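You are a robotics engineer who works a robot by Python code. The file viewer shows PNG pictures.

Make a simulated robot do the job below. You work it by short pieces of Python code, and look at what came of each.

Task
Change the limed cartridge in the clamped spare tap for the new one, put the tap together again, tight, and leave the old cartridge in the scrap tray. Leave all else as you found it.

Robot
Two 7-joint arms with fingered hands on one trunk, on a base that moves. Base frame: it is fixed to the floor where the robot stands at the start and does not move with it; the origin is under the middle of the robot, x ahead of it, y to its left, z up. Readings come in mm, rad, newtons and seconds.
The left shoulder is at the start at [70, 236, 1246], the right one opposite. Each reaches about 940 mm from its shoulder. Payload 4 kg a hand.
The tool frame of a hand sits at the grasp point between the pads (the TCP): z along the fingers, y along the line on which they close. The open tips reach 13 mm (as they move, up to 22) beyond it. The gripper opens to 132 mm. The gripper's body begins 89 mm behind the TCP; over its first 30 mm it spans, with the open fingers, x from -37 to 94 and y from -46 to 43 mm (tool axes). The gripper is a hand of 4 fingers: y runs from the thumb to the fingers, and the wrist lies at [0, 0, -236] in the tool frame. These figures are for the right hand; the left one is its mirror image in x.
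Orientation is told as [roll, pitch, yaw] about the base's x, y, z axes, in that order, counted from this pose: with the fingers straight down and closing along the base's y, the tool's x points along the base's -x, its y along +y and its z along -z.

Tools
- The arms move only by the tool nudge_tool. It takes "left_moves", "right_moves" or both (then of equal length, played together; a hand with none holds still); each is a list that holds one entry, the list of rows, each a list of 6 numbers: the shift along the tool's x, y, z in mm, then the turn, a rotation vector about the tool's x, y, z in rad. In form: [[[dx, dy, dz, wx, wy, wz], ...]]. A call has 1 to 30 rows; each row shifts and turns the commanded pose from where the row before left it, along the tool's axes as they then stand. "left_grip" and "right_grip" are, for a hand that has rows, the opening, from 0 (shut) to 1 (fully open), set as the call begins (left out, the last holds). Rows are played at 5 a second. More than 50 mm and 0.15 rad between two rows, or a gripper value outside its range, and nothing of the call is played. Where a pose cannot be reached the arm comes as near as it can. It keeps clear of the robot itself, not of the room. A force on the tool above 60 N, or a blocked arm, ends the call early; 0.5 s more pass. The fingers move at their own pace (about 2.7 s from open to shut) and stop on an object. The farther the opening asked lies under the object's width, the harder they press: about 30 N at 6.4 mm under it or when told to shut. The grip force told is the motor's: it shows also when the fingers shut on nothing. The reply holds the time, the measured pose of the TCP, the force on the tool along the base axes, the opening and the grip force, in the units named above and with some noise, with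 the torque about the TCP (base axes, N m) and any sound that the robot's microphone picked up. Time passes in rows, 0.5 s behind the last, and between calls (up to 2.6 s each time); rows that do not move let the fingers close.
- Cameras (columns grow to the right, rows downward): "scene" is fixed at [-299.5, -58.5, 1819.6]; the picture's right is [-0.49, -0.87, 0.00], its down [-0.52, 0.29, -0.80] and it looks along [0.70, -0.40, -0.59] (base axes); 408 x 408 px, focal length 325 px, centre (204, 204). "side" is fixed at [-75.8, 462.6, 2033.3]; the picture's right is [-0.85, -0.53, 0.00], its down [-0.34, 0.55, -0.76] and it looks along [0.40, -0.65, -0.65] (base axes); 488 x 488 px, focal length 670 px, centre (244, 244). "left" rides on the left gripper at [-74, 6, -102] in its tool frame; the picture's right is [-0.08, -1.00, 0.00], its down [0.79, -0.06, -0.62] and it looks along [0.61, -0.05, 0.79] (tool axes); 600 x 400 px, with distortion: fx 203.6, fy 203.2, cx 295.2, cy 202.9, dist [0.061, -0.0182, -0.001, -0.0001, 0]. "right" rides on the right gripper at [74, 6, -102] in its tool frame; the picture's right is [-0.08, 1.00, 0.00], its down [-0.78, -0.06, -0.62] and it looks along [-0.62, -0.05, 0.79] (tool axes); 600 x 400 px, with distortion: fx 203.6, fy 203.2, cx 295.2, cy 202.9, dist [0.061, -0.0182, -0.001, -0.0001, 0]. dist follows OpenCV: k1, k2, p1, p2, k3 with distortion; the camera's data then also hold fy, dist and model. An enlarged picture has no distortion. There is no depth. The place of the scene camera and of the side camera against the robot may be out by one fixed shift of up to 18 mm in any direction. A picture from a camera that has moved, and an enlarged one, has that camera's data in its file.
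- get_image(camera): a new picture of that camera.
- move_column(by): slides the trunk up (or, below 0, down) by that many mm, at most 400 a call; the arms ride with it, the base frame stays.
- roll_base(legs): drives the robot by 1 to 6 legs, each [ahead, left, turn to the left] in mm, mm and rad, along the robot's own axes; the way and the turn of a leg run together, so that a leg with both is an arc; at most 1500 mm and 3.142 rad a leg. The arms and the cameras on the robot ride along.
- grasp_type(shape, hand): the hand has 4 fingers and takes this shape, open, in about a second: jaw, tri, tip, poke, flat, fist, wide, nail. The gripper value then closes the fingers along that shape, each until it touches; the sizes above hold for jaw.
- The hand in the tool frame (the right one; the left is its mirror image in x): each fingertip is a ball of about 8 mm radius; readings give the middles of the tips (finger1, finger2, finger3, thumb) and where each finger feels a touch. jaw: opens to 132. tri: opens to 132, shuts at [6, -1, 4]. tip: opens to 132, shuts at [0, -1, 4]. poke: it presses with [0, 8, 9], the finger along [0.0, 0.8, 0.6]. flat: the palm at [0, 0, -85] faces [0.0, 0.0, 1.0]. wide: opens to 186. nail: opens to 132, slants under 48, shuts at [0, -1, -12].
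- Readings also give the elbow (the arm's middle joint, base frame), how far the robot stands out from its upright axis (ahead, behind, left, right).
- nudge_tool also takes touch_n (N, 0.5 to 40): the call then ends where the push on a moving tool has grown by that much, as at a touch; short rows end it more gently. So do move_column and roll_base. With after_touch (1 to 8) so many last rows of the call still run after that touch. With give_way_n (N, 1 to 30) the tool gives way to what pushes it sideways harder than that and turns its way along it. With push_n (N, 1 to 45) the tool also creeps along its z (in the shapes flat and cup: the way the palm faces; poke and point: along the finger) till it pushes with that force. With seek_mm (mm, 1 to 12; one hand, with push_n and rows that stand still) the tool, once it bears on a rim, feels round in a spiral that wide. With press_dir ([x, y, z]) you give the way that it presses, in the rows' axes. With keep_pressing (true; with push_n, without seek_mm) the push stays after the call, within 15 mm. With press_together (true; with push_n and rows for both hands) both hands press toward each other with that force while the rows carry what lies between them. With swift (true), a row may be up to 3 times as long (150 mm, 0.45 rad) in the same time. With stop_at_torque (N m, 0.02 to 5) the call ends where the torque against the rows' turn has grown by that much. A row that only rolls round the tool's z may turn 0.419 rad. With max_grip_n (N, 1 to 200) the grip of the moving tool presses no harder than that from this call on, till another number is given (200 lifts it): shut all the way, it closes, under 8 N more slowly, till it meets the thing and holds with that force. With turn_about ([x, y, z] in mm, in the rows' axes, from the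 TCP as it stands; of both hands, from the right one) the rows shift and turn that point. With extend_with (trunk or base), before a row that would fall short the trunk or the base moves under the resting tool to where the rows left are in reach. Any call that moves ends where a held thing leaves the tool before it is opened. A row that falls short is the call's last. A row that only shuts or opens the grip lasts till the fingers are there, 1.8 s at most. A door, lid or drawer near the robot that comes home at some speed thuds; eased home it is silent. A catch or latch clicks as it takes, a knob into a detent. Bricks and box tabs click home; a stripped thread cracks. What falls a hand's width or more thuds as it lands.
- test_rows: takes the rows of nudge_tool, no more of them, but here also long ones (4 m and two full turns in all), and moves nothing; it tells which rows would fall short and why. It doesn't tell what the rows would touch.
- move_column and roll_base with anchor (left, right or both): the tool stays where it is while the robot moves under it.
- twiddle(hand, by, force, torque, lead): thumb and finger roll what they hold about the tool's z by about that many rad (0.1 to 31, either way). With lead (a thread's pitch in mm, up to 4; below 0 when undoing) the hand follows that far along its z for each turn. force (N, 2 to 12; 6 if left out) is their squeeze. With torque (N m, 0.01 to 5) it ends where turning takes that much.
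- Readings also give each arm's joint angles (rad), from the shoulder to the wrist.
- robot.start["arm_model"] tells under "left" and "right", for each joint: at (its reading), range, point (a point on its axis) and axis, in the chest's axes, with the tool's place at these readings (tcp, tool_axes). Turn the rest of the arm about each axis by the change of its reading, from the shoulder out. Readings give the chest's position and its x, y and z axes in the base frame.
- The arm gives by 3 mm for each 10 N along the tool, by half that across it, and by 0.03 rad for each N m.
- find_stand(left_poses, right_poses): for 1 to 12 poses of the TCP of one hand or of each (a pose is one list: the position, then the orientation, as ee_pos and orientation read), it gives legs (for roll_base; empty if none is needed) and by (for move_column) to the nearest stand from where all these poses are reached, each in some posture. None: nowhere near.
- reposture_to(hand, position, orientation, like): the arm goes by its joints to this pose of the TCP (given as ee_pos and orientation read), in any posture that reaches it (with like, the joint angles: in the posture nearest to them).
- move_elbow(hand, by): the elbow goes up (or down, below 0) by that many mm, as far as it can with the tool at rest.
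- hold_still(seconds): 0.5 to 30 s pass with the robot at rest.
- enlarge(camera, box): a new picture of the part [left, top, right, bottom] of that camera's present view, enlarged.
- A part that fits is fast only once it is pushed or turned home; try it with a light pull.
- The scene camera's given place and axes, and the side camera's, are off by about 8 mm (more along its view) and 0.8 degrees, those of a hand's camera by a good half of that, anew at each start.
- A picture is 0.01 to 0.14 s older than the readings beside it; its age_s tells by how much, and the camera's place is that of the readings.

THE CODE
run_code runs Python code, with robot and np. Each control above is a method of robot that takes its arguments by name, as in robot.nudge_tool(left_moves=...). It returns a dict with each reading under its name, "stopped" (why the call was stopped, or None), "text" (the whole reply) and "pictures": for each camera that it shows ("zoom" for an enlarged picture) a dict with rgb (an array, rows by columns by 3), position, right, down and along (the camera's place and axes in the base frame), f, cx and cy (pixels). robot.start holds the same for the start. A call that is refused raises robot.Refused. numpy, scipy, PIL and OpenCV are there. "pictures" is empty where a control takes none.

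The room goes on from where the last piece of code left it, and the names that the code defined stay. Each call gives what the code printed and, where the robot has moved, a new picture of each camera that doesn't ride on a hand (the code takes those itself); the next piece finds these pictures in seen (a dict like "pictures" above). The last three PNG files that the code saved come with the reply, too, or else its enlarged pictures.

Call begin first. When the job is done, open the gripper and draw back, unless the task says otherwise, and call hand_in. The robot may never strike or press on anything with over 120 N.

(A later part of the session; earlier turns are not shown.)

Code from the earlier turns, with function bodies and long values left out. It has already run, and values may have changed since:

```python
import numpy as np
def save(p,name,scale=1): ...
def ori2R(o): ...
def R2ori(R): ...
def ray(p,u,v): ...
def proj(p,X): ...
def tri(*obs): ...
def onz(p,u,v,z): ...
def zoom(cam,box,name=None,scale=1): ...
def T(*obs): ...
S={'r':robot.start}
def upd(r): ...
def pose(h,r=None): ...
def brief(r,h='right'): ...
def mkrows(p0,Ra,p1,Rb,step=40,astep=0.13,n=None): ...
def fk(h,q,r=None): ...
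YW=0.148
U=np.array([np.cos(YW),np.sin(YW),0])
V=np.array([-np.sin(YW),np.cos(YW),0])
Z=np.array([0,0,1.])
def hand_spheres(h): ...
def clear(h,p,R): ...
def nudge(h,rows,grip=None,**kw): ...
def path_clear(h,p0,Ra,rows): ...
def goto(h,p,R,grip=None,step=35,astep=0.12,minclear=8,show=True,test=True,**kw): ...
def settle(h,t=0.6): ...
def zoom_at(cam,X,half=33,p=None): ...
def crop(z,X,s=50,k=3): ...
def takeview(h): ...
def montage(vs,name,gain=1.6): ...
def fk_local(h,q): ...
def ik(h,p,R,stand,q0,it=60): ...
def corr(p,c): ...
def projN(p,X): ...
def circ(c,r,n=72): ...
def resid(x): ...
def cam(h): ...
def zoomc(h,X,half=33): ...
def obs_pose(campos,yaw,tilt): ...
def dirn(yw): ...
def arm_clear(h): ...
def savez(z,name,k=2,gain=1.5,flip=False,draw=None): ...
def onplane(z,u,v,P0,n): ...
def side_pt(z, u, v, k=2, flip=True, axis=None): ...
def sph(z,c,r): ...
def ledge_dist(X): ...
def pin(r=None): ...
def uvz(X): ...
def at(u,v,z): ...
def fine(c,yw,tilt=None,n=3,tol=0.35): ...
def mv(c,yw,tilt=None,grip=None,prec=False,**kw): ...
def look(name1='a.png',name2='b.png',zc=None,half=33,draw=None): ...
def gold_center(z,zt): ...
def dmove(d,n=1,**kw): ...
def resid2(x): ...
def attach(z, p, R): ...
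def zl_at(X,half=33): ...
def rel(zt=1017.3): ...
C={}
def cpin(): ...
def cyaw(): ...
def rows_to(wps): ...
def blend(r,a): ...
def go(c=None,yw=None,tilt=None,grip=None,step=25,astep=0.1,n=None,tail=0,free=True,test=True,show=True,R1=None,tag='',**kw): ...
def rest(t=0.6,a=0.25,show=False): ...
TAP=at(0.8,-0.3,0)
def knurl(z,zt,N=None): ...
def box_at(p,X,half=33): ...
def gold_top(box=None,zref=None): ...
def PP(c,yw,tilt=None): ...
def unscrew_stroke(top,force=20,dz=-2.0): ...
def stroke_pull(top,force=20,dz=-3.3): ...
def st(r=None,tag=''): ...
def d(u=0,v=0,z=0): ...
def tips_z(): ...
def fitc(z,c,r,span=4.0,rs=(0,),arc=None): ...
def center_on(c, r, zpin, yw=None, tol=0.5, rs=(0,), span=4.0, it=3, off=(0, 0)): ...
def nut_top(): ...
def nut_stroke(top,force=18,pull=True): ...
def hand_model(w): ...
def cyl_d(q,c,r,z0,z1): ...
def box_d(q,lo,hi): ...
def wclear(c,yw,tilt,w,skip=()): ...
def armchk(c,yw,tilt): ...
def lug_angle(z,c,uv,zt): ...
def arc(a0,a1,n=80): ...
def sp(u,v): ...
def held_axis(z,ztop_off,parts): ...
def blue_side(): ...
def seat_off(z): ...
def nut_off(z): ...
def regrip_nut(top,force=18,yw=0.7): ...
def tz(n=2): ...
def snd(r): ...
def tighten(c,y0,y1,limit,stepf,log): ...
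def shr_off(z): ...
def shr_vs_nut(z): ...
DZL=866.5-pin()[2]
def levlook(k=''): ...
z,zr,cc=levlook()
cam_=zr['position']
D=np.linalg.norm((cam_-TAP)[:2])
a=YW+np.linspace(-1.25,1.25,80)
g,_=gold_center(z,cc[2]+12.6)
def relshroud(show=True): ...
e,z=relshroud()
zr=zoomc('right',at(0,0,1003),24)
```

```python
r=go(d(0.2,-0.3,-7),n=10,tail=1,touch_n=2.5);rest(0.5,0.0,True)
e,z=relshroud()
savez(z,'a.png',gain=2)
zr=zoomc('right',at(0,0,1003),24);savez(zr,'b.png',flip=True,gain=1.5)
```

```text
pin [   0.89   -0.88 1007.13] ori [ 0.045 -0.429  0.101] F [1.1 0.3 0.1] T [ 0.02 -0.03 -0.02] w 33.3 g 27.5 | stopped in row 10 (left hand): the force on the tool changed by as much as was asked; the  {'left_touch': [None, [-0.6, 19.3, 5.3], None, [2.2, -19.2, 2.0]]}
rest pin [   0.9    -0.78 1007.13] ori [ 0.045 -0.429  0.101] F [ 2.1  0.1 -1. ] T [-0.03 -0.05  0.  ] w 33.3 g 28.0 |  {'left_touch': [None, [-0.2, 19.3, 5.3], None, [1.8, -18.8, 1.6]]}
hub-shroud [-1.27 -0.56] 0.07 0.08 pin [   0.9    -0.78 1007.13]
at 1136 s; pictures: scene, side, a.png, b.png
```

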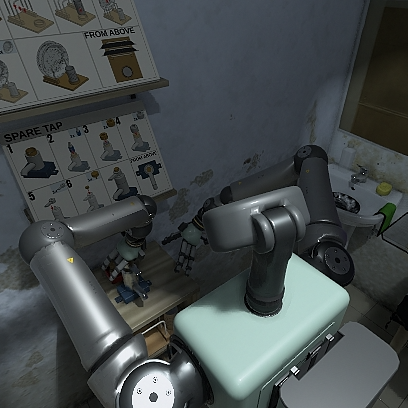

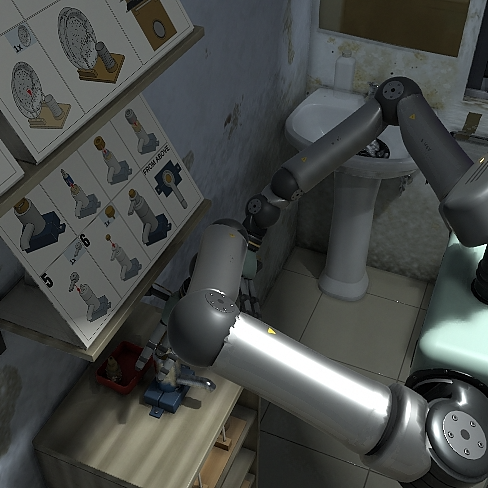

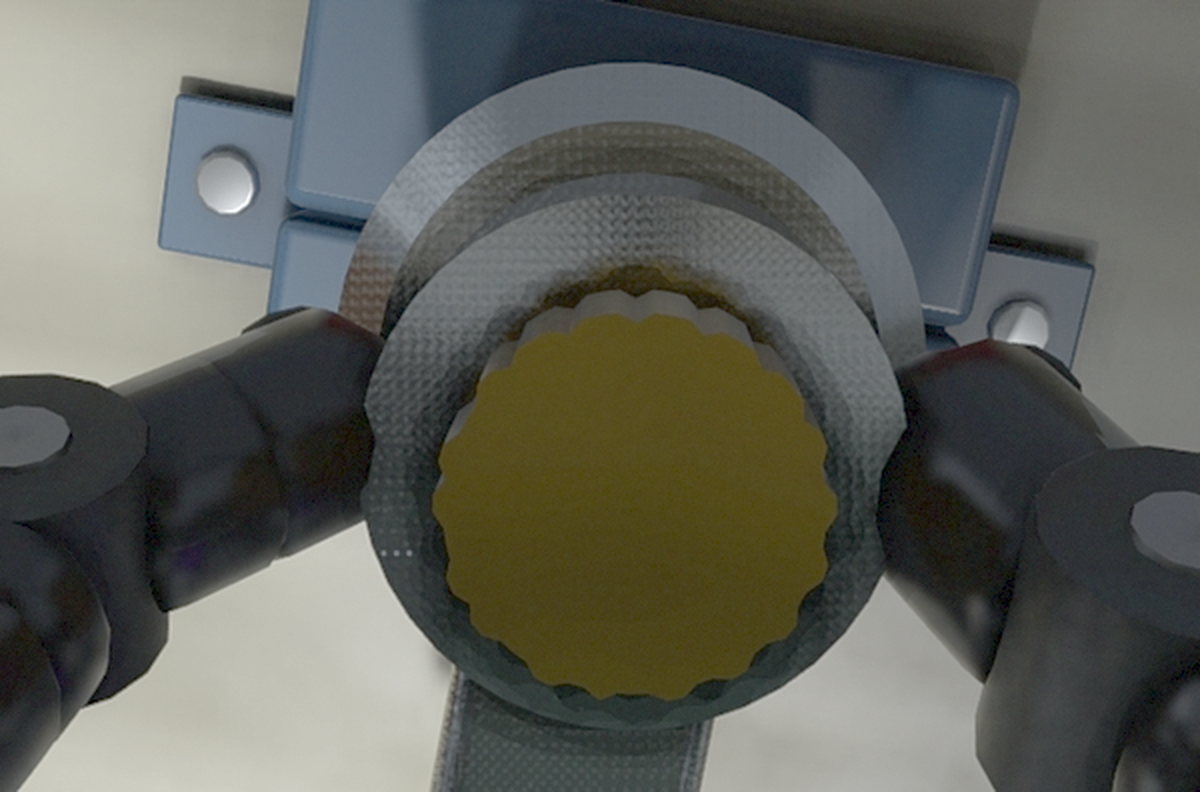

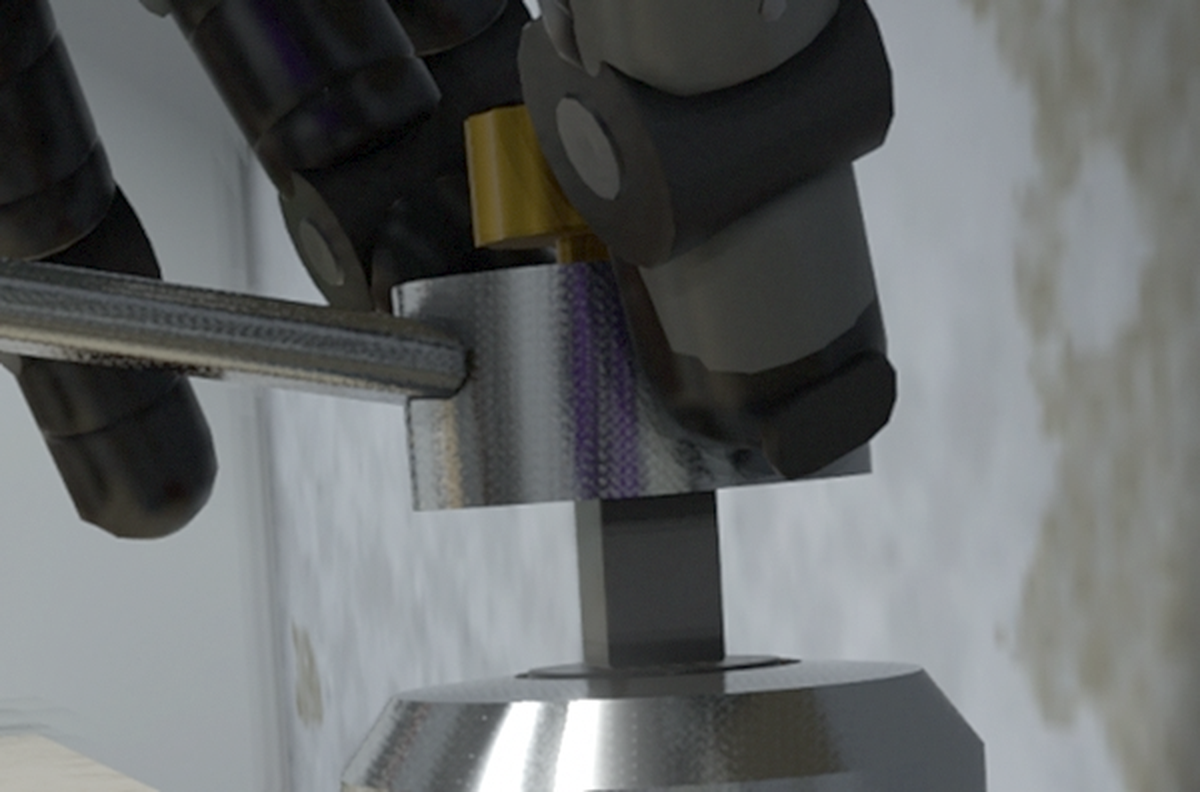

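```python
r=go(d(1.0,0,-5),n=8,tail=1,touch_n=4);rest(0.5,0.0,True)
if not r['stopped']:
    r=go(d(0,0,-6),n=10,tail=1,touch_n=4);rest(0.5,0.0,True)
e,z=relshroud()
savez(z,'a.png',gain=2)
zr=zoomc('right',at(0,0,1003),24);savez(zr,'b.png',flip=True,gain=1.5)
```

```text
pin [   1.32   -1.34 1003.43] ori [ 0.045 -0.429  0.101] F [-1.8  1.9  0.4] T [-0.02  0.02 -0.06] w 33.4 g 28.6 |  {'left_touch': [None, [-0.1, 19.8, 5.4], None, [0.9, -18.1, 2.1]]}
rest pin [   1.32   -1.34 1003.43] ori [ 0.045 -0.429  0.101] F [-1.6  1.3  0.1] T [ 0.01  0.02 -0.03] w 33.4 g 27.9 |  {'left_touch': [None, [-0.7, 19.2, 5.0], None, [2.3, -17.6, 2.7]]}
 pin [  2.06   0.25 998.23] ori [ 0.042 -0.427  0.101] F [-2.4  0.7 -0.8] T [-0.04  0.05 -0.03] w 33.3 g 28.1 |  {'left_touch': [None, [-0.7, 18.7, 3.7], None, [0.0, -18.4, 2.5]]}
rest pin [  2.06   0.25 998.33] ori [ 0.042 -0.427  0.101] F [-2.2 -0.1 -1.1] T [ 0.05 -0.04 -0.02] w 33.3 g 27.7 |  {'left_touch': [None, [-0.4, 18.2, 5.2], None, [0.4, -17.8, 2.0]]}
hub-shroud [-0.28 -0.62] 0.068 0.079 pin [  2.06   0.25 998.33]
at 1142 s; pictures: scene, side, a.png, b.png
```

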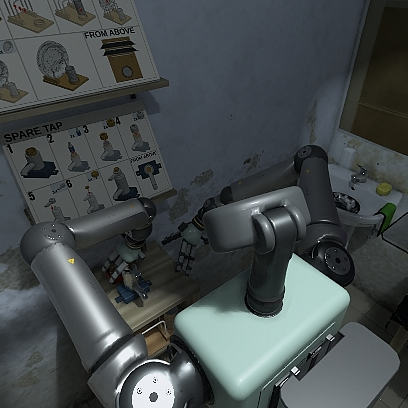

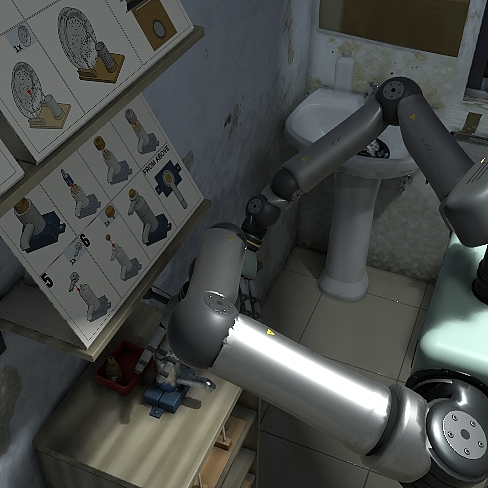

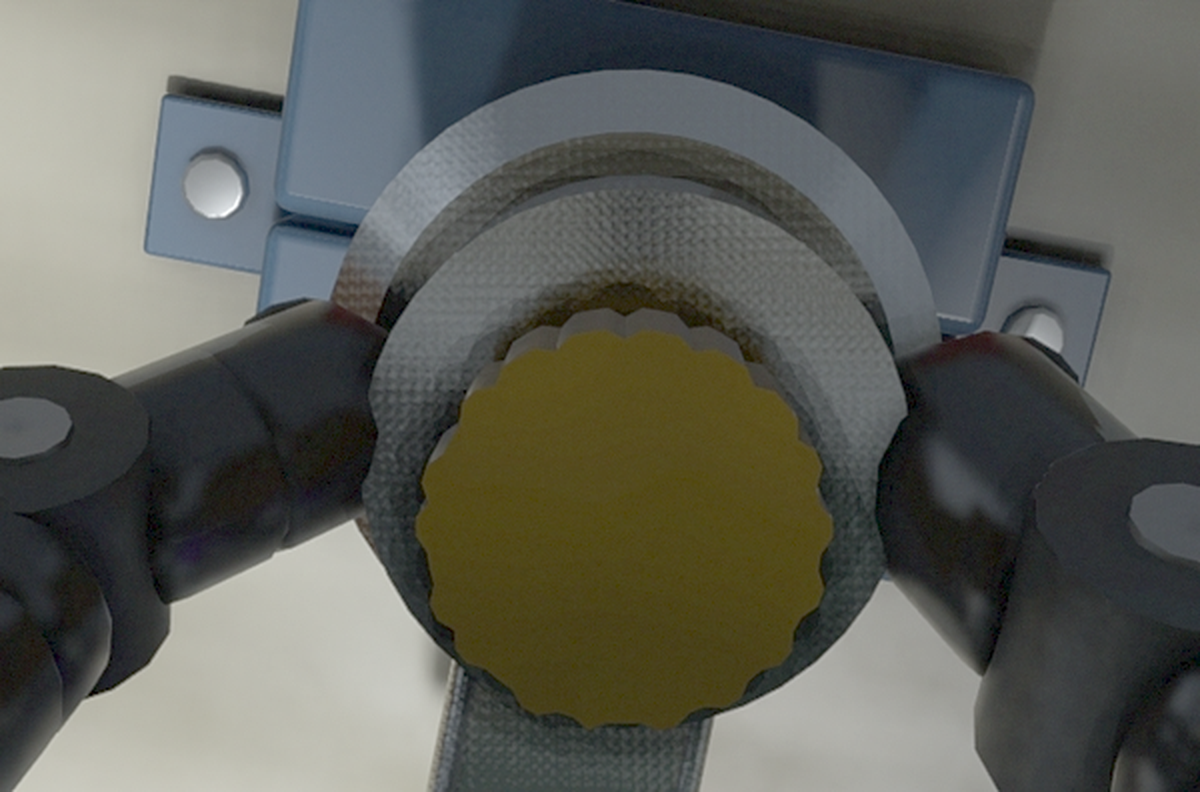

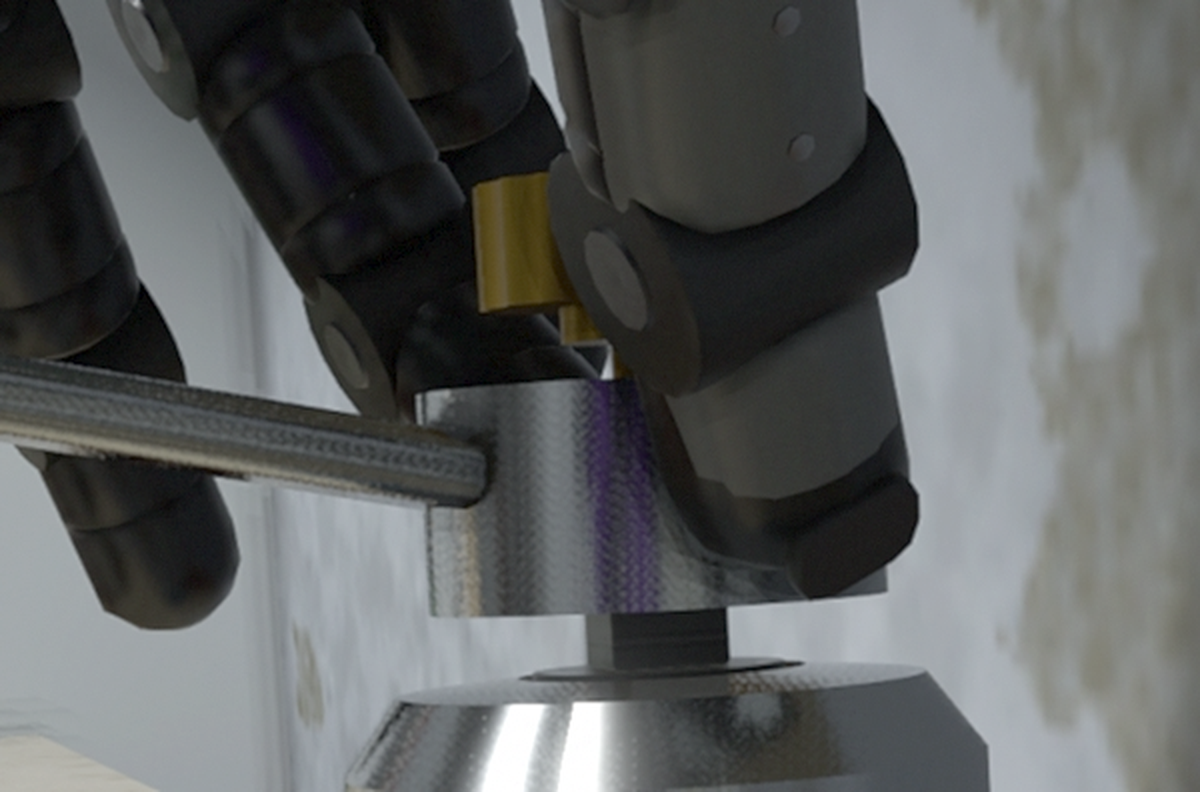

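```python
print([side_pt(zr,*p) for p in[(433,616),(886,591),(416,392),(655,607),(645,448)]])
r=go(d(-0.5,0,-4),n=8,tail=1,touch_n=5);rest(0.5,0.0,True);print(snd(r))
zr=zoomc('right',at(0,0,1003),24);savez(zr,'b.png',flip=True,gain=1.5)
```

```text
[array([-18.5, 985. ]), array([ 19.5, 985. ]), array([ -18.8, 1003.7]), array([  0.1, 984.7]), array([ -0., 998.])]
 pin [  2.04   0.06 997.93] ori [ 0.043 -0.429  0.103] F [-1.5  0.2  0.8] T [-0.02  0.01 -0.03] w 33.4 g 28.2 | stopped in row 8 (left hand): the force on the tool changed by as much as was asked; the c {'left_touch': [None, [-1.0, 18.4, 4.2], None, [1.8, -17.8, 2.6]]}
rest pin [  2.02  -0.04 997.93] ori [ 0.043 -0.429  0.103] F [-1.4  0.2  0.8] T [-0.02 -0.01  0.01] w 33.4 g 27.7 |  {'left_touch': [None, [-2.0, 19.1, 5.4], None, [1.5, -18.0, 2.3]]}
[]
at 1144 s; pictures: scene, side, b.png
```

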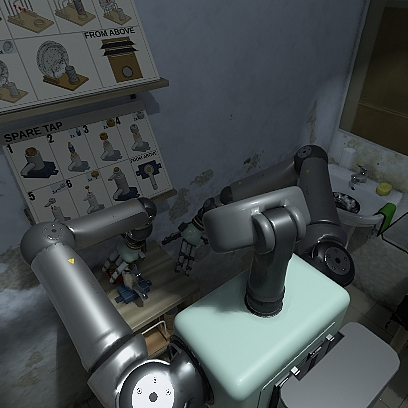

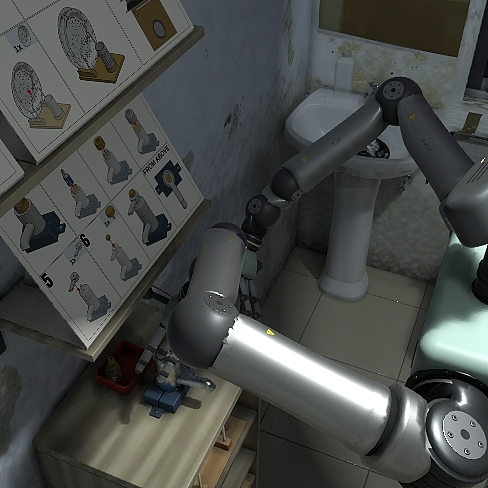

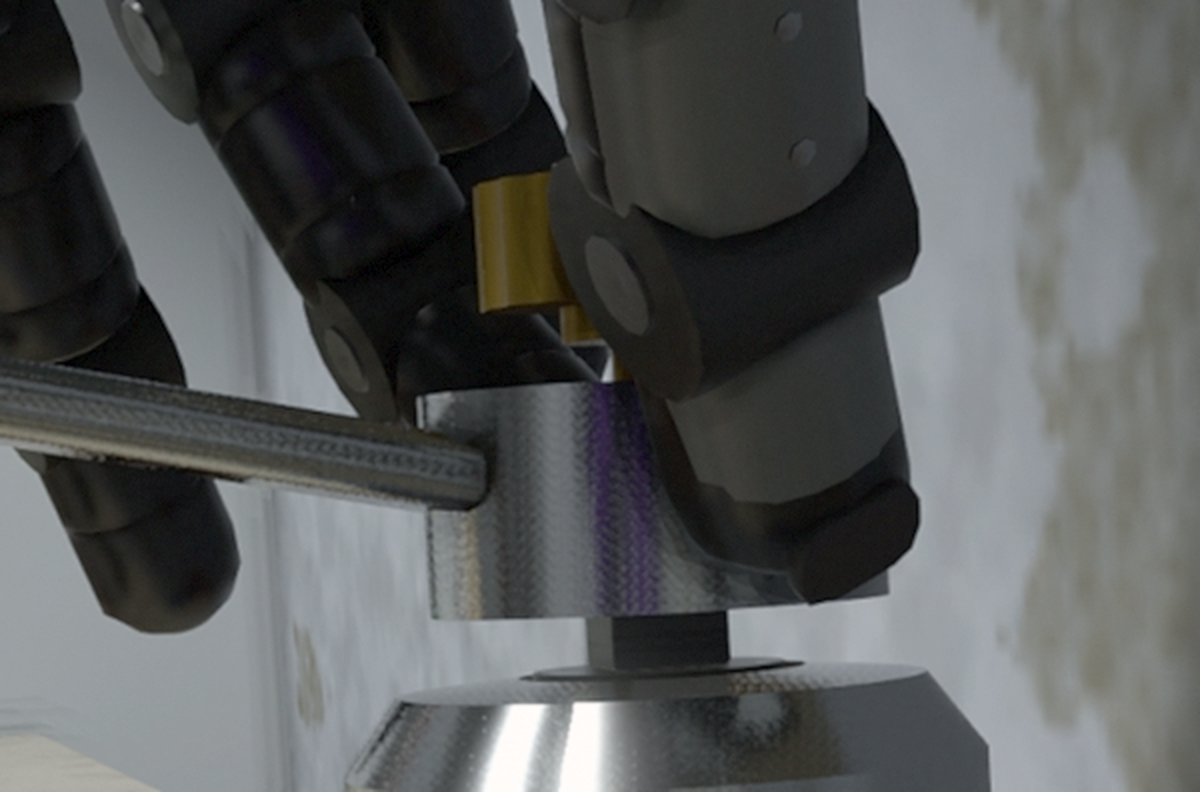

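```python
go(grip=0.38,tail=4)
TILT=0.55;ROLL=0.05
go(at(0,0,1030),R1=C['R'],step=10,tail=0)
go(at(0,0,1036),0,tail=2);rest(0.5,0.2,True)
zr=zoomc('right',at(0,0,1003),24);savez(zr,'b.png',flip=True,gain=1.5)
print('gold top',gold_top())
z=zl_at(at(-15,0,1005),55);cc,rr,s=fitc(z,at(0,0,1003.5),19,2.5,(0,));g,_=gold_center(z,1021);print(uvz(cc),uvz(g))
savez(z,'a.png',gain=2,draw=[(circ(cc,rr),(0,255,0)),([cc,cc-80*U],(255,0,0))])
pl=robot.get_image(camera='left')['pictures']['left'];savez(pl,'c.png',gain=2)
```

```text
pin [  2.75   0.76 997.93] ori [ 0.043 -0.429  0.103] F [-0.2  0.2  0.3] T [ 0.03  0.01 -0.04] w 50.0 g 0.1 |  
 pin [  -0.96   -0.4  1029.63] ori [ 0.043 -0.429  0.103] F [ 0.  -0.4  0.1] T [-0.    0.04 -0.01] w 50.0 g 0.0 |  
 pin [  -1.39   -1.42 1035.89] ori [ 0.055 -0.546 -0.001] F [ 0.1  0.1 -0.1] T [0.04 0.01 0.02] w 50.0 g 0.0 |  
rest pin [  -1.57   -1.29 1035.99] ori [ 0.055 -0.546  0.001] F [-0.4 -0.2 -0.3] T [-0.01  0.02  0.01] w 50.0 g 0.0 |  
gold top 1020.77
[  -0.6    -1.33 1003.5 ] [  -0.15   -0.84 1021.  ]
at 1149 s; pictures: scene, side, b.png, a.png, c.png
```

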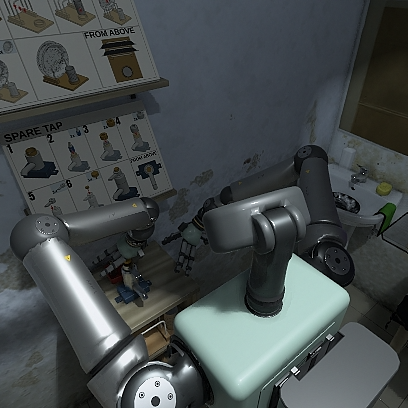

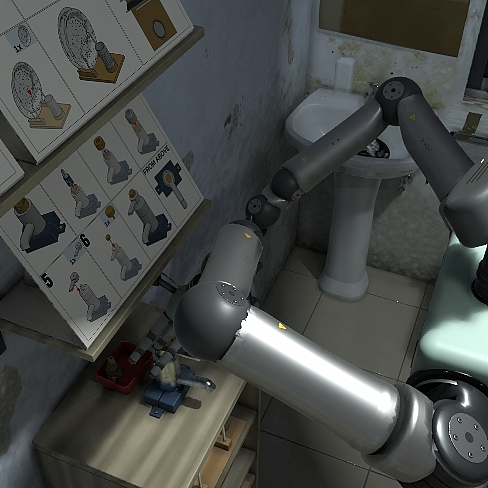

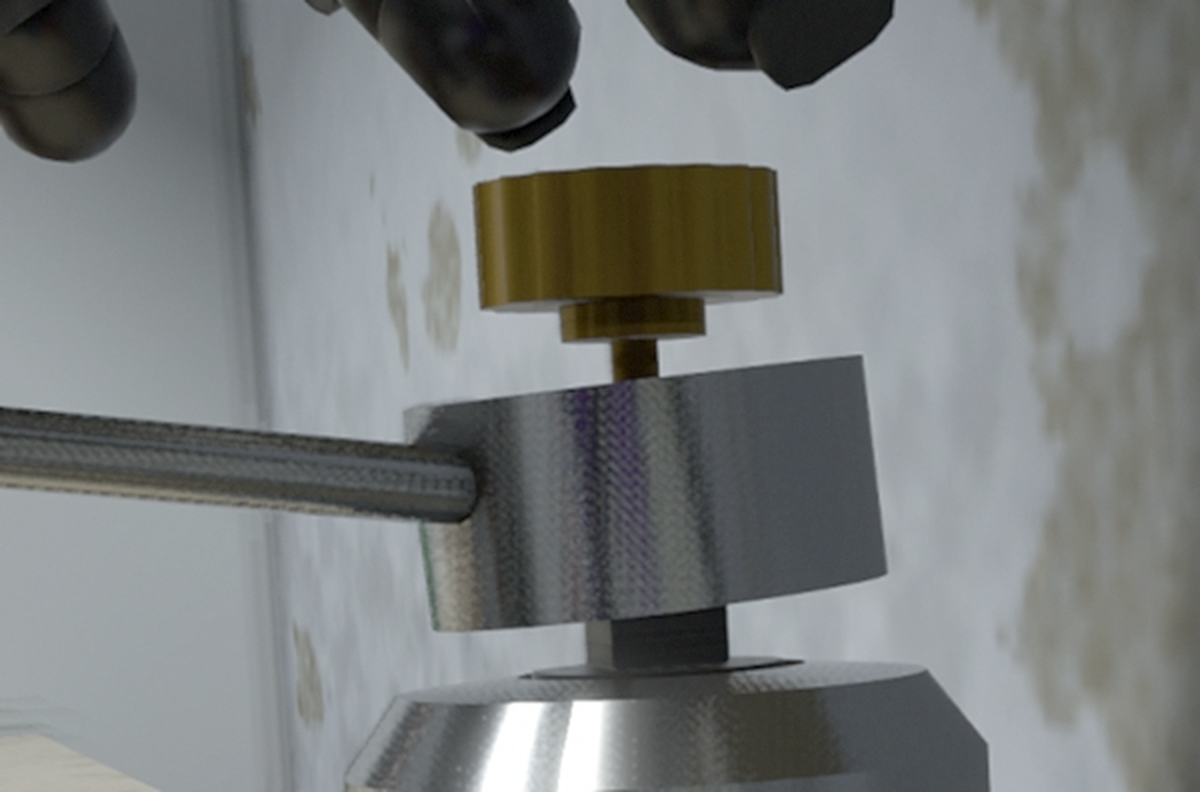

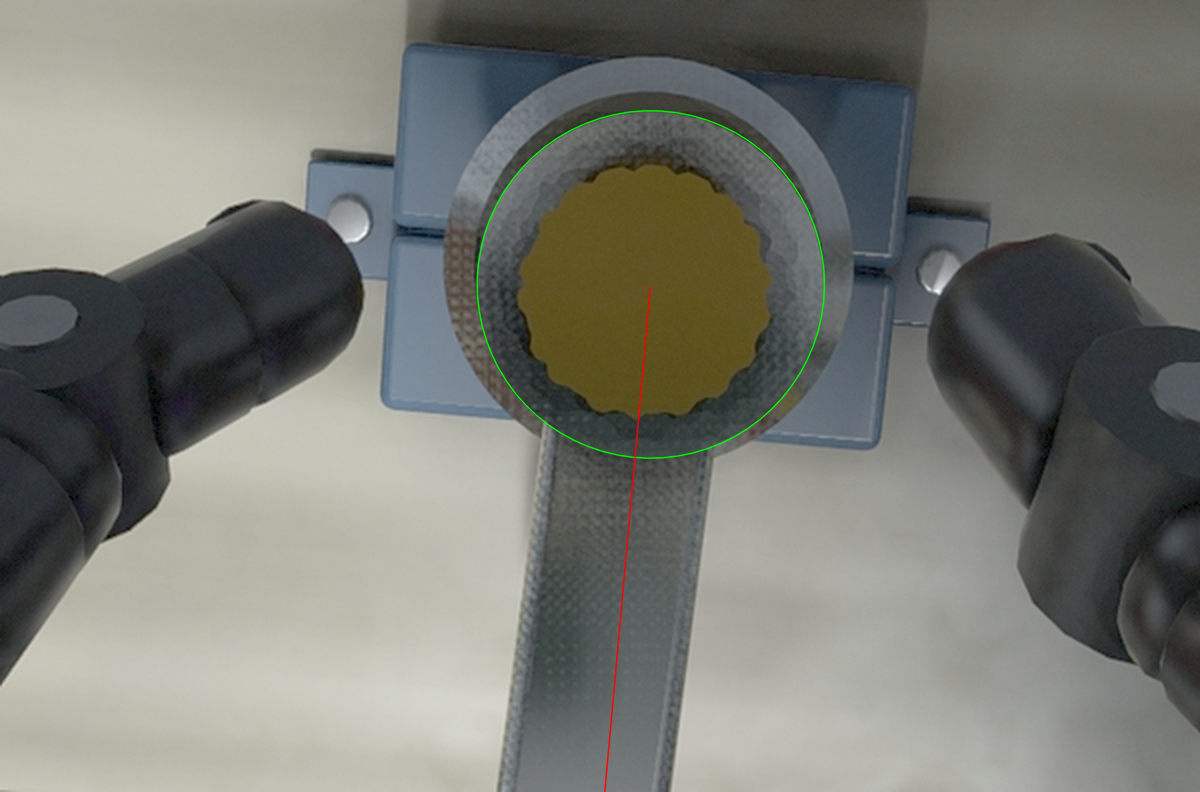

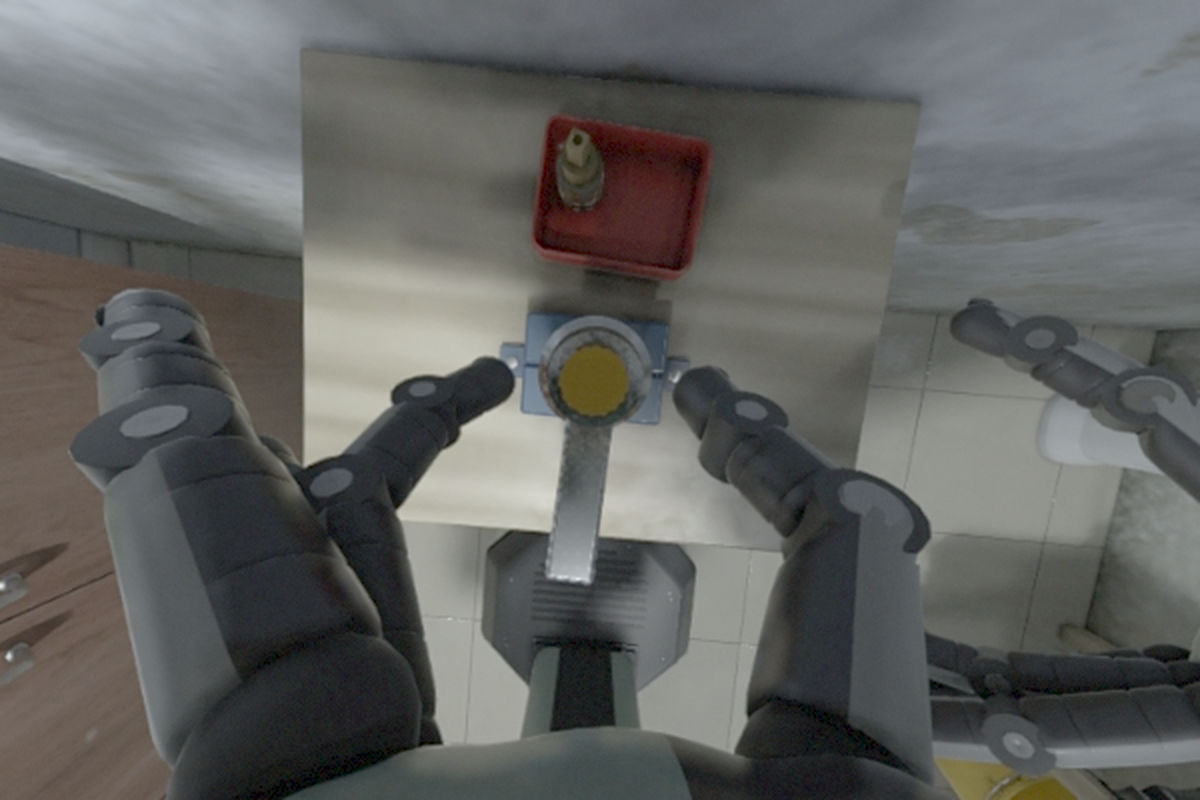

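```python
print([side_pt(zr,*p) for p in[(630,168),(633,338),(635,381),(660,610)]])
KN=[]
def peek(top):
    z=zl_at(pin());X,m=gold_center(z,top);e=np.round((uvz(X)-uvz(pin()))[:2],2)
    return e,knurl(z,top,18)[1],z
go(at(0,-0.5,1030),0.7,grip=0.3,show=False)
go(at(0,-0.5,1018.5),step=4,tail=1,touch_n=4);rest(0.5,0.2)
e,kn,z=peek(1021);print(e,kn,gold_top())
if np.abs(e).max()>0.6:
    go(d(0.8*e[0],0.8*e[1],0),tail=2);e,kn,z=peek(1021);print(e,kn)
savez(z,'a.png',gain=2,draw=[([pin()],(255,0,0))])
zr=zoomc('right',at(0,0,1003),24);savez(zr,'b.png',flip=True,gain=1.5)
```

```text
[array([   0.1, 1020.9]), array([  -0.4, 1007. ]), array([  -0.5, 1003.5]), array([  0.5, 984.3])]
 pin [   0.5    -1.51 1018.51] ori [ 0.05  -0.553  0.699] F [-0.1 -0.2 -0.3] T [0. 0. 0.] w 39.6 g 0.0 |  
[-0.27  1.3 ] 9.9 1020.7
 pin [   0.41   -0.08 1019.01] ori [ 0.049 -0.554  0.702] F [ 0.2  0.2 -0.3] T [ 0.02  0.01 -0.01] w 39.6 g 0.1 |  
[ 0.16 -0.22] 9.9
at 1153 s; pictures: scene, side, a.png, b.png
```

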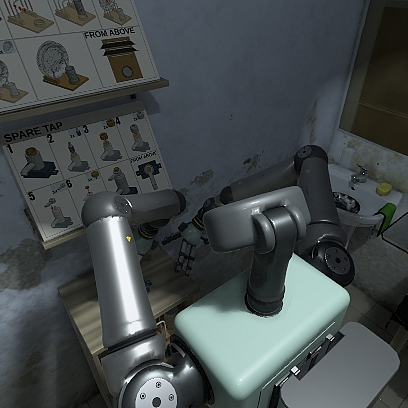

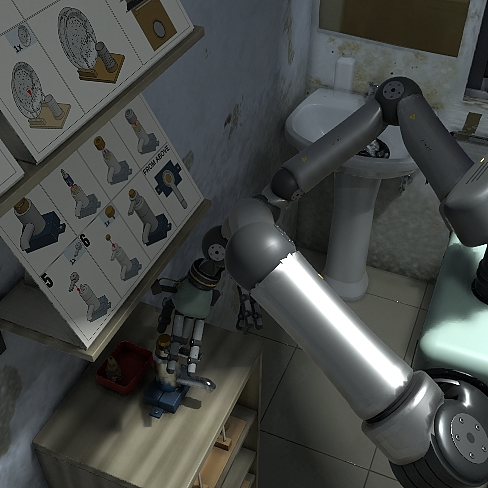

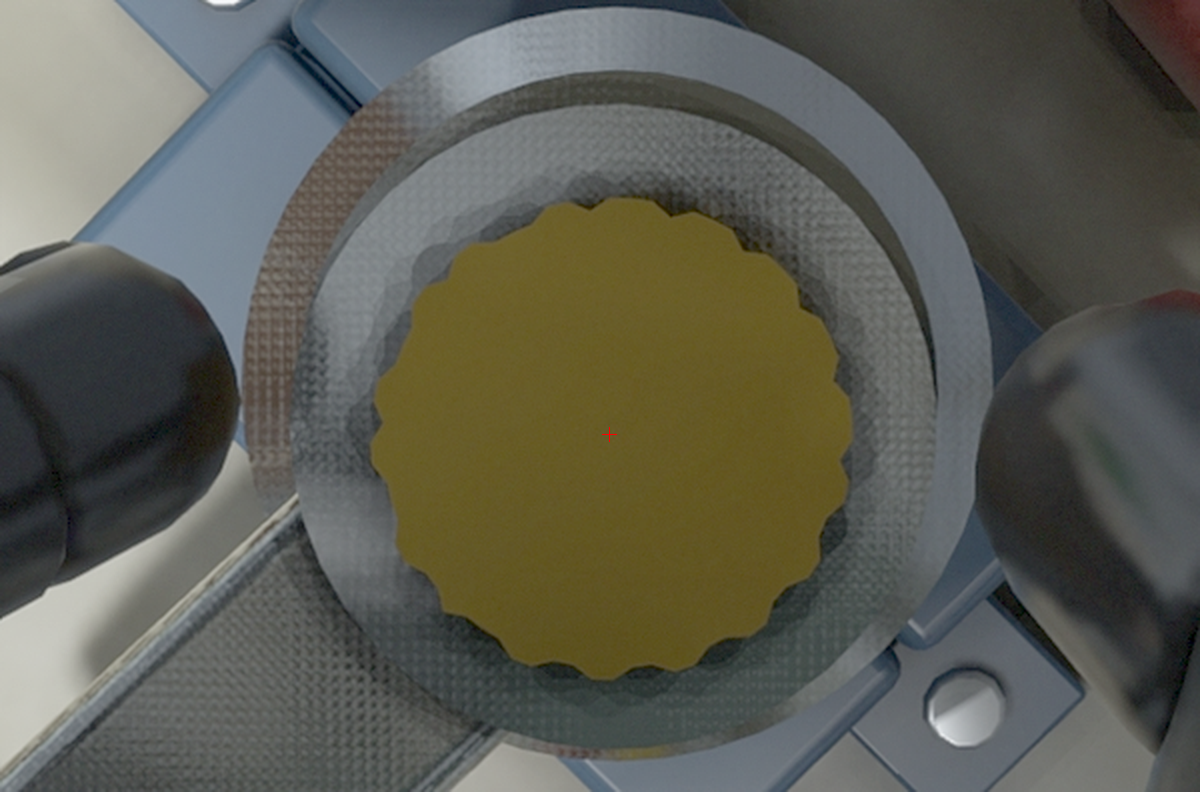

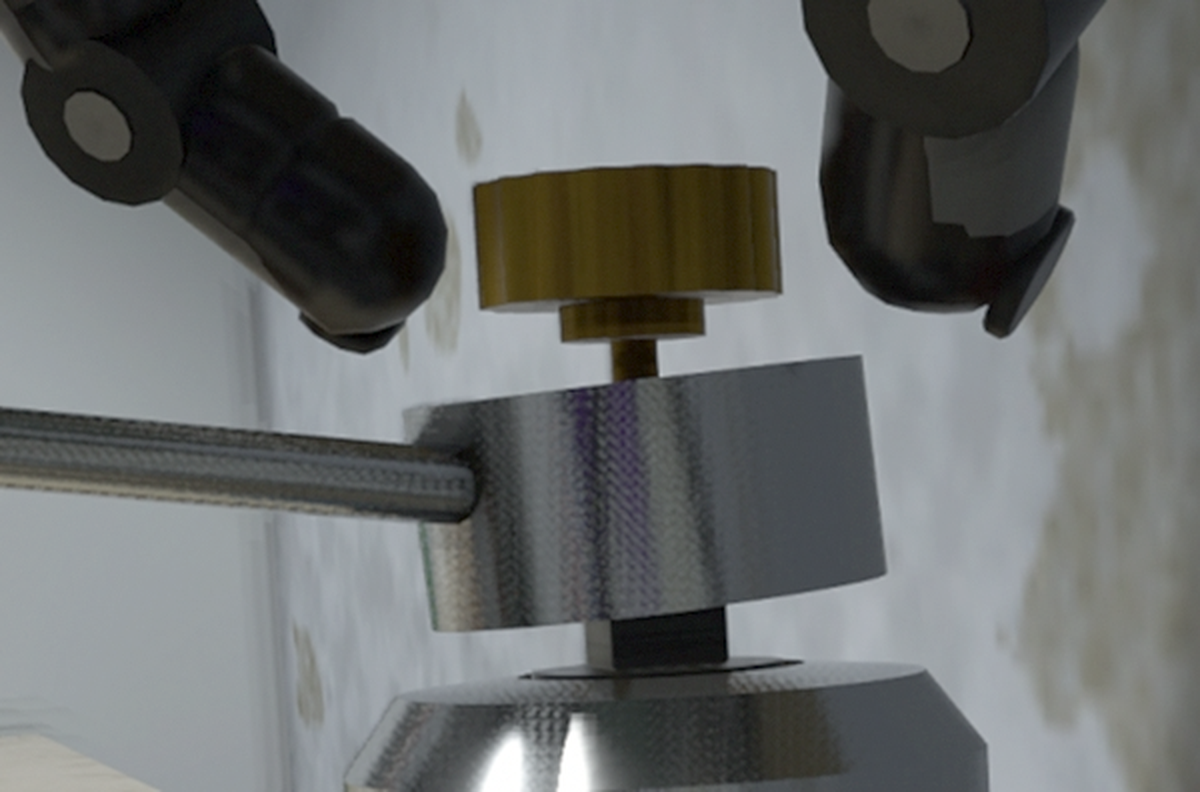

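```python
go(d(z=-0.6),show=False)
go(grip=0.0,tail=5,max_grip_n=20);print(gold_top())
zr=zoomc('right',at(0,0,1003),24);savez(zr,'a.png',flip=True,gain=1.5)
r=go(d(z=-3),n=6,tail=1,touch_n=2);rest(0.5,0,True);print(gold_top())
CS=cpin().copy()
r=go(CS-0.3*Z,-0.7,astep=0.08,stop_at_torque=0.12,tail=2);print(snd(r),gold_top())
zr=zoomc('right',at(0,0,1003),24);savez(zr,'b.png',flip=True,gain=1.5)
e,kn,z=peek(1021);print(e,kn);savez(z,'c.png',gain=2,draw=[([pin()],(255,0,0))])
```

```text
pin [   0.52    0.01 1016.61] ori [ 0.05  -0.553  0.701] F [0.2 0.  0. ] T [ 0.03 -0.01 -0.04] w 20.4 g 20.1 |  {'left_touch': [None, [0.1, 11.6, 3.8], None, [-1.4, -13.1, 3.3]]}
1020.88
 pin [  -0.54    0.97 1017.31] ori [ 0.05  -0.553  0.698] F [-0.7 -2.7 -0.9] T [ 0.    0.01 -0.01] w 20.4 g 20.2 | stopped in row 3 (left hand): the force on the tool changed by as much as was asked; the c {'left_touch': [None, [0.5, 12.2, 4.3], None, [0.1, -12.2, 3.9]]}
rest pin [  -0.54    0.97 1017.31] ori [ 0.049 -0.553  0.7  ] F [-0.6 -2.8 -0.1] T [ 0.01  0.04 -0.04] w 20.4 g 20.1 |  {'left_touch': [None, [-0.4, 12.0, 3.7], None, [0.8, -13.1, 3.8]]}
1020.75
 pin [   0.76    0.51 1017.19] ori [ 0.054 -0.546 -0.698] F [ 0.6 -2.2  0.4] T [-0.01 -0.03  0.02] w 20.4 g 19.9 |  {'left_touch': [None, [-0.3, 12.5, 4.1], None, [-0.5, -12.3, 4.0]]}
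[] 1021.27
[-0.3  -0.44] -6.3
at 1162 s; pictures: scene, side, a.png, b.png, c.png
```

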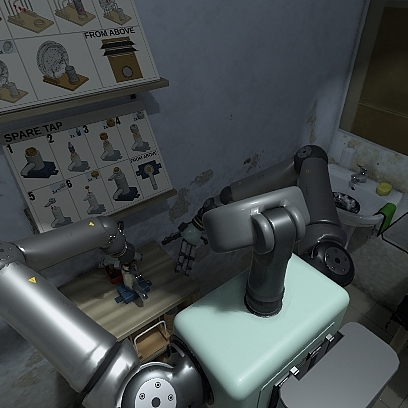

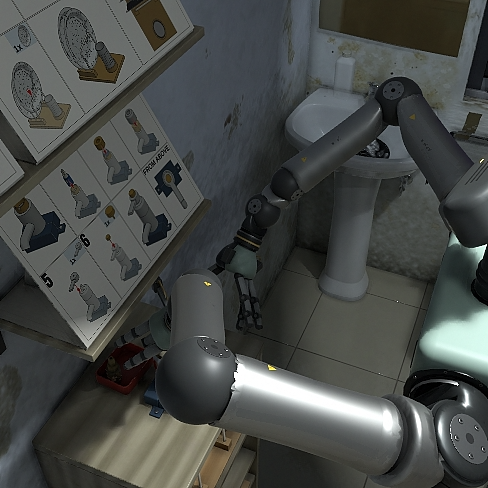

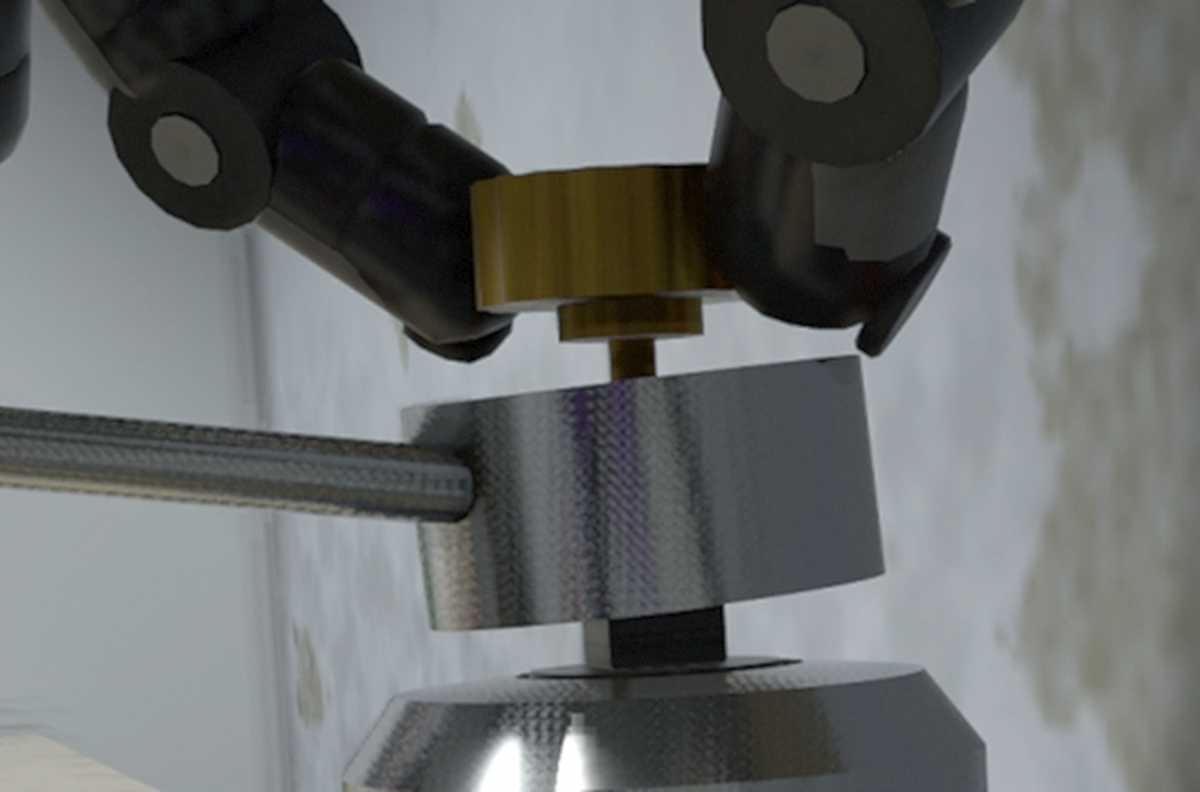

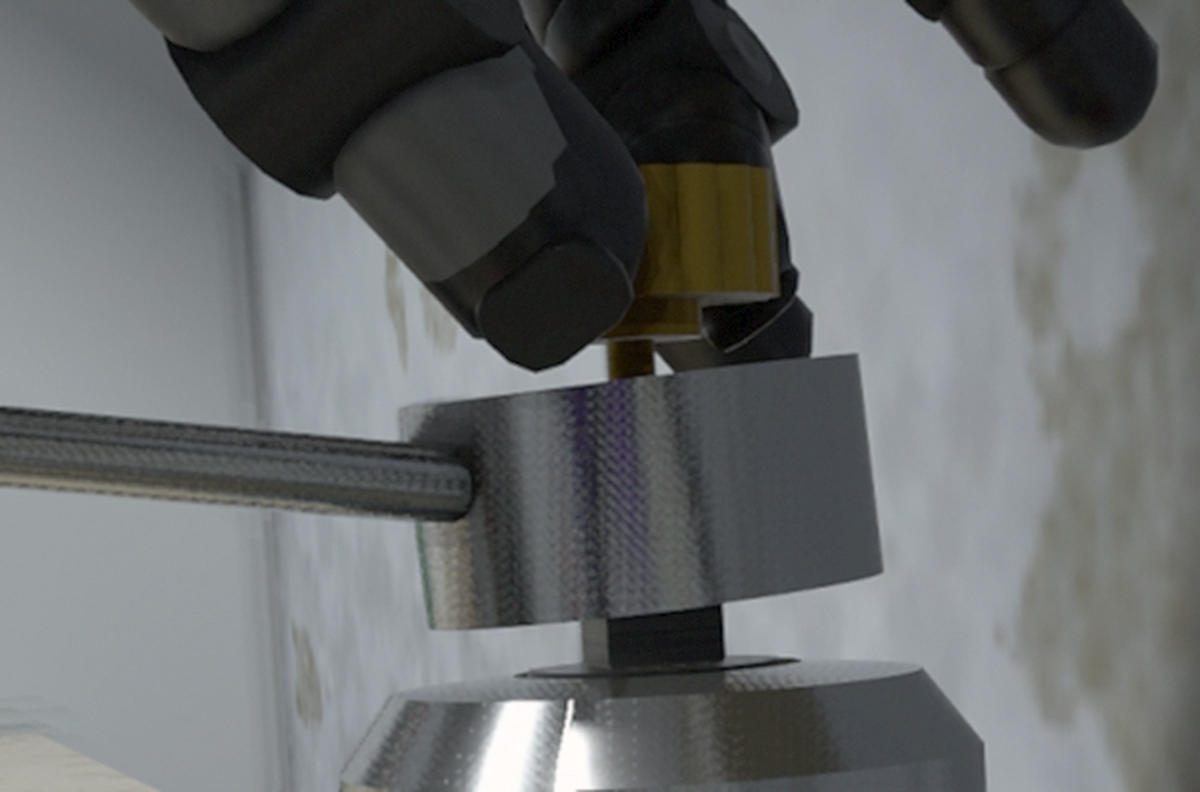

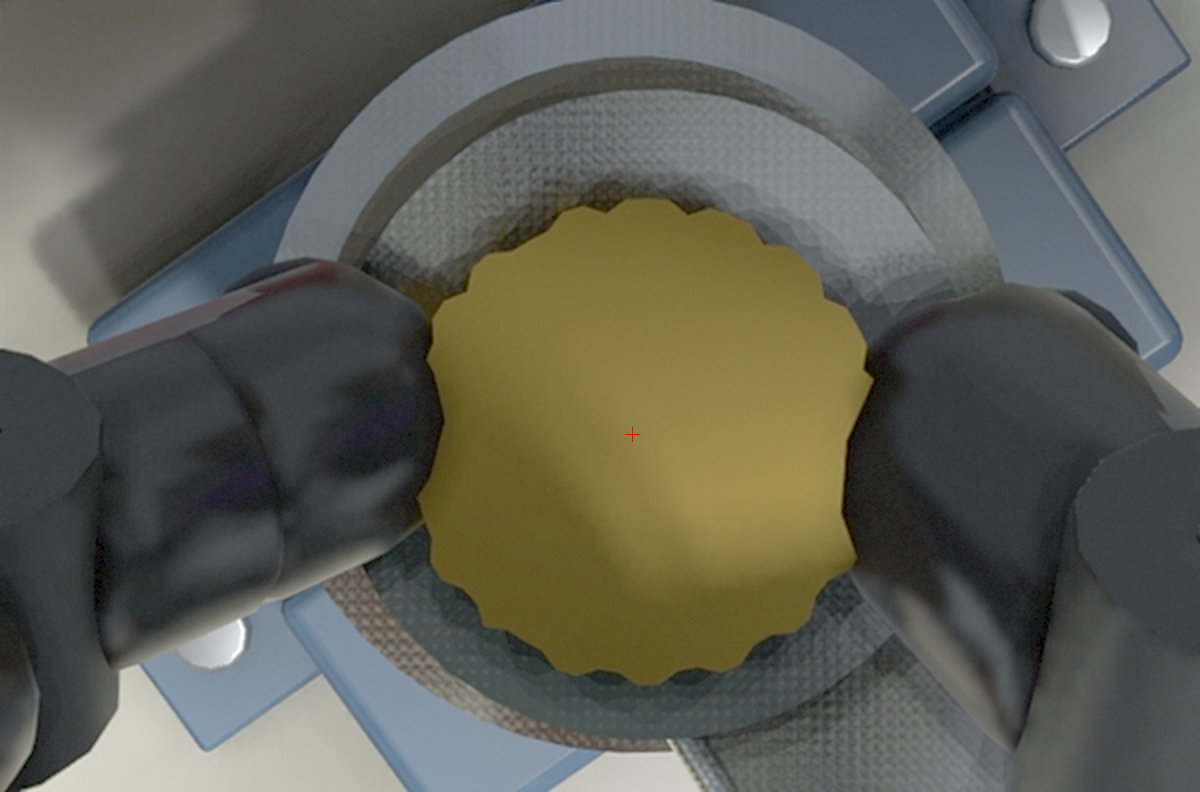

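```python
def fmean(r=None):
    r=r or S['r'];f=np.array(r.get('left_mean force',r['left_force']));return np.array([f@U,f@V,f[2]])
def press_to(fz,maxit=5):
    for i in range(maxit):
        f=fmean(settle('left',0.6))
        if abs(f[2]-fz)<0.8 and np.abs(f[:2]).max()<1.8: break
        go(d(np.clip(0.2*f[0],-.6,.6),np.clip(0.2*f[1],-.6,.6),np.clip(0.35*(f[2]-fz),-1.2,1.2)),n=2,tail=1,show=False)
    return np.round(f,1)
def regrip(zc,top,force=20):
    go(grip=0.3,tail=3,show=False)
    go(at(0,0,zc+1.0),0.7,astep=0.14,show=False);go(at(0,0,zc),show=False);rest(0.5,0.2)
    e,kn,z=peek(top)
    if np.abs(e).max()>0.8:
        C['p']=C['p']-0.6*(e[0]*U+e[1]*V);go(at(0,0,zc),0.7,show=False)
    h=gold_top()
    r=go(grip=0.0,tail=4,max_grip_n=force,show=False)
    return e,h,r['left_width']
print(regrip(1018.5,1021))
print(press_to(3.0),gold_top());st()
r=go(d(z=-0.3),-0.7,astep=0.08,stop_at_torque=0.12,tail=2);print(snd(r),gold_top())
zr=zoomc('right',at(0,0,1003),24);savez(zr,'a.png',flip=True,gain=1.5)
r=go(d(z=3),n=3,tail=3);print(gold_top())
zr=zoomc('right',at(0,0,1003),24);savez(zr,'b.png',flip=True,gain=1.5)
```

```text
(array([-0.74, -0.74]), 1020.5, 22.5)
[1.7 0.6 2.5] 1020.75
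 pin [   1.59    1.76 1017.9 ] ori [ 0.048 -0.55   0.702] F [1.7 0.6 2.5] T [-0.03 -0.01  0.  ] w 22.5 g 20.2 |  {'left_touch': [None, [0.9, 12.7, 3.2], None, [1.4, -11.8, 1.5]]}
 pin [   0.48   -0.78 1017.1 ] ori [ 0.053 -0.552 -0.701] F [ 3.  -3.9  0.4] T [-0.   -0.01  0.04] w 22.7 g 19.7 |  {'left_touch': [None, [0.7, 11.8, 3.9], None, [0.5, -12.6, 2.1]]}
[] 1020.77
 pin [   0.47   -0.68 1017.49] ori [ 0.05  -0.547 -0.701] F [ 3.4 -4.  -2.1] T [ 0.01 -0.02  0.01] w 22.7 g 20.0 |  {'left_touch': [None, [1.6, 11.9, 4.3], None, [1.4, -13.1, 2.7]]}
1021.0
at 1178 s; pictures: scene, side, a.png, b.png
```

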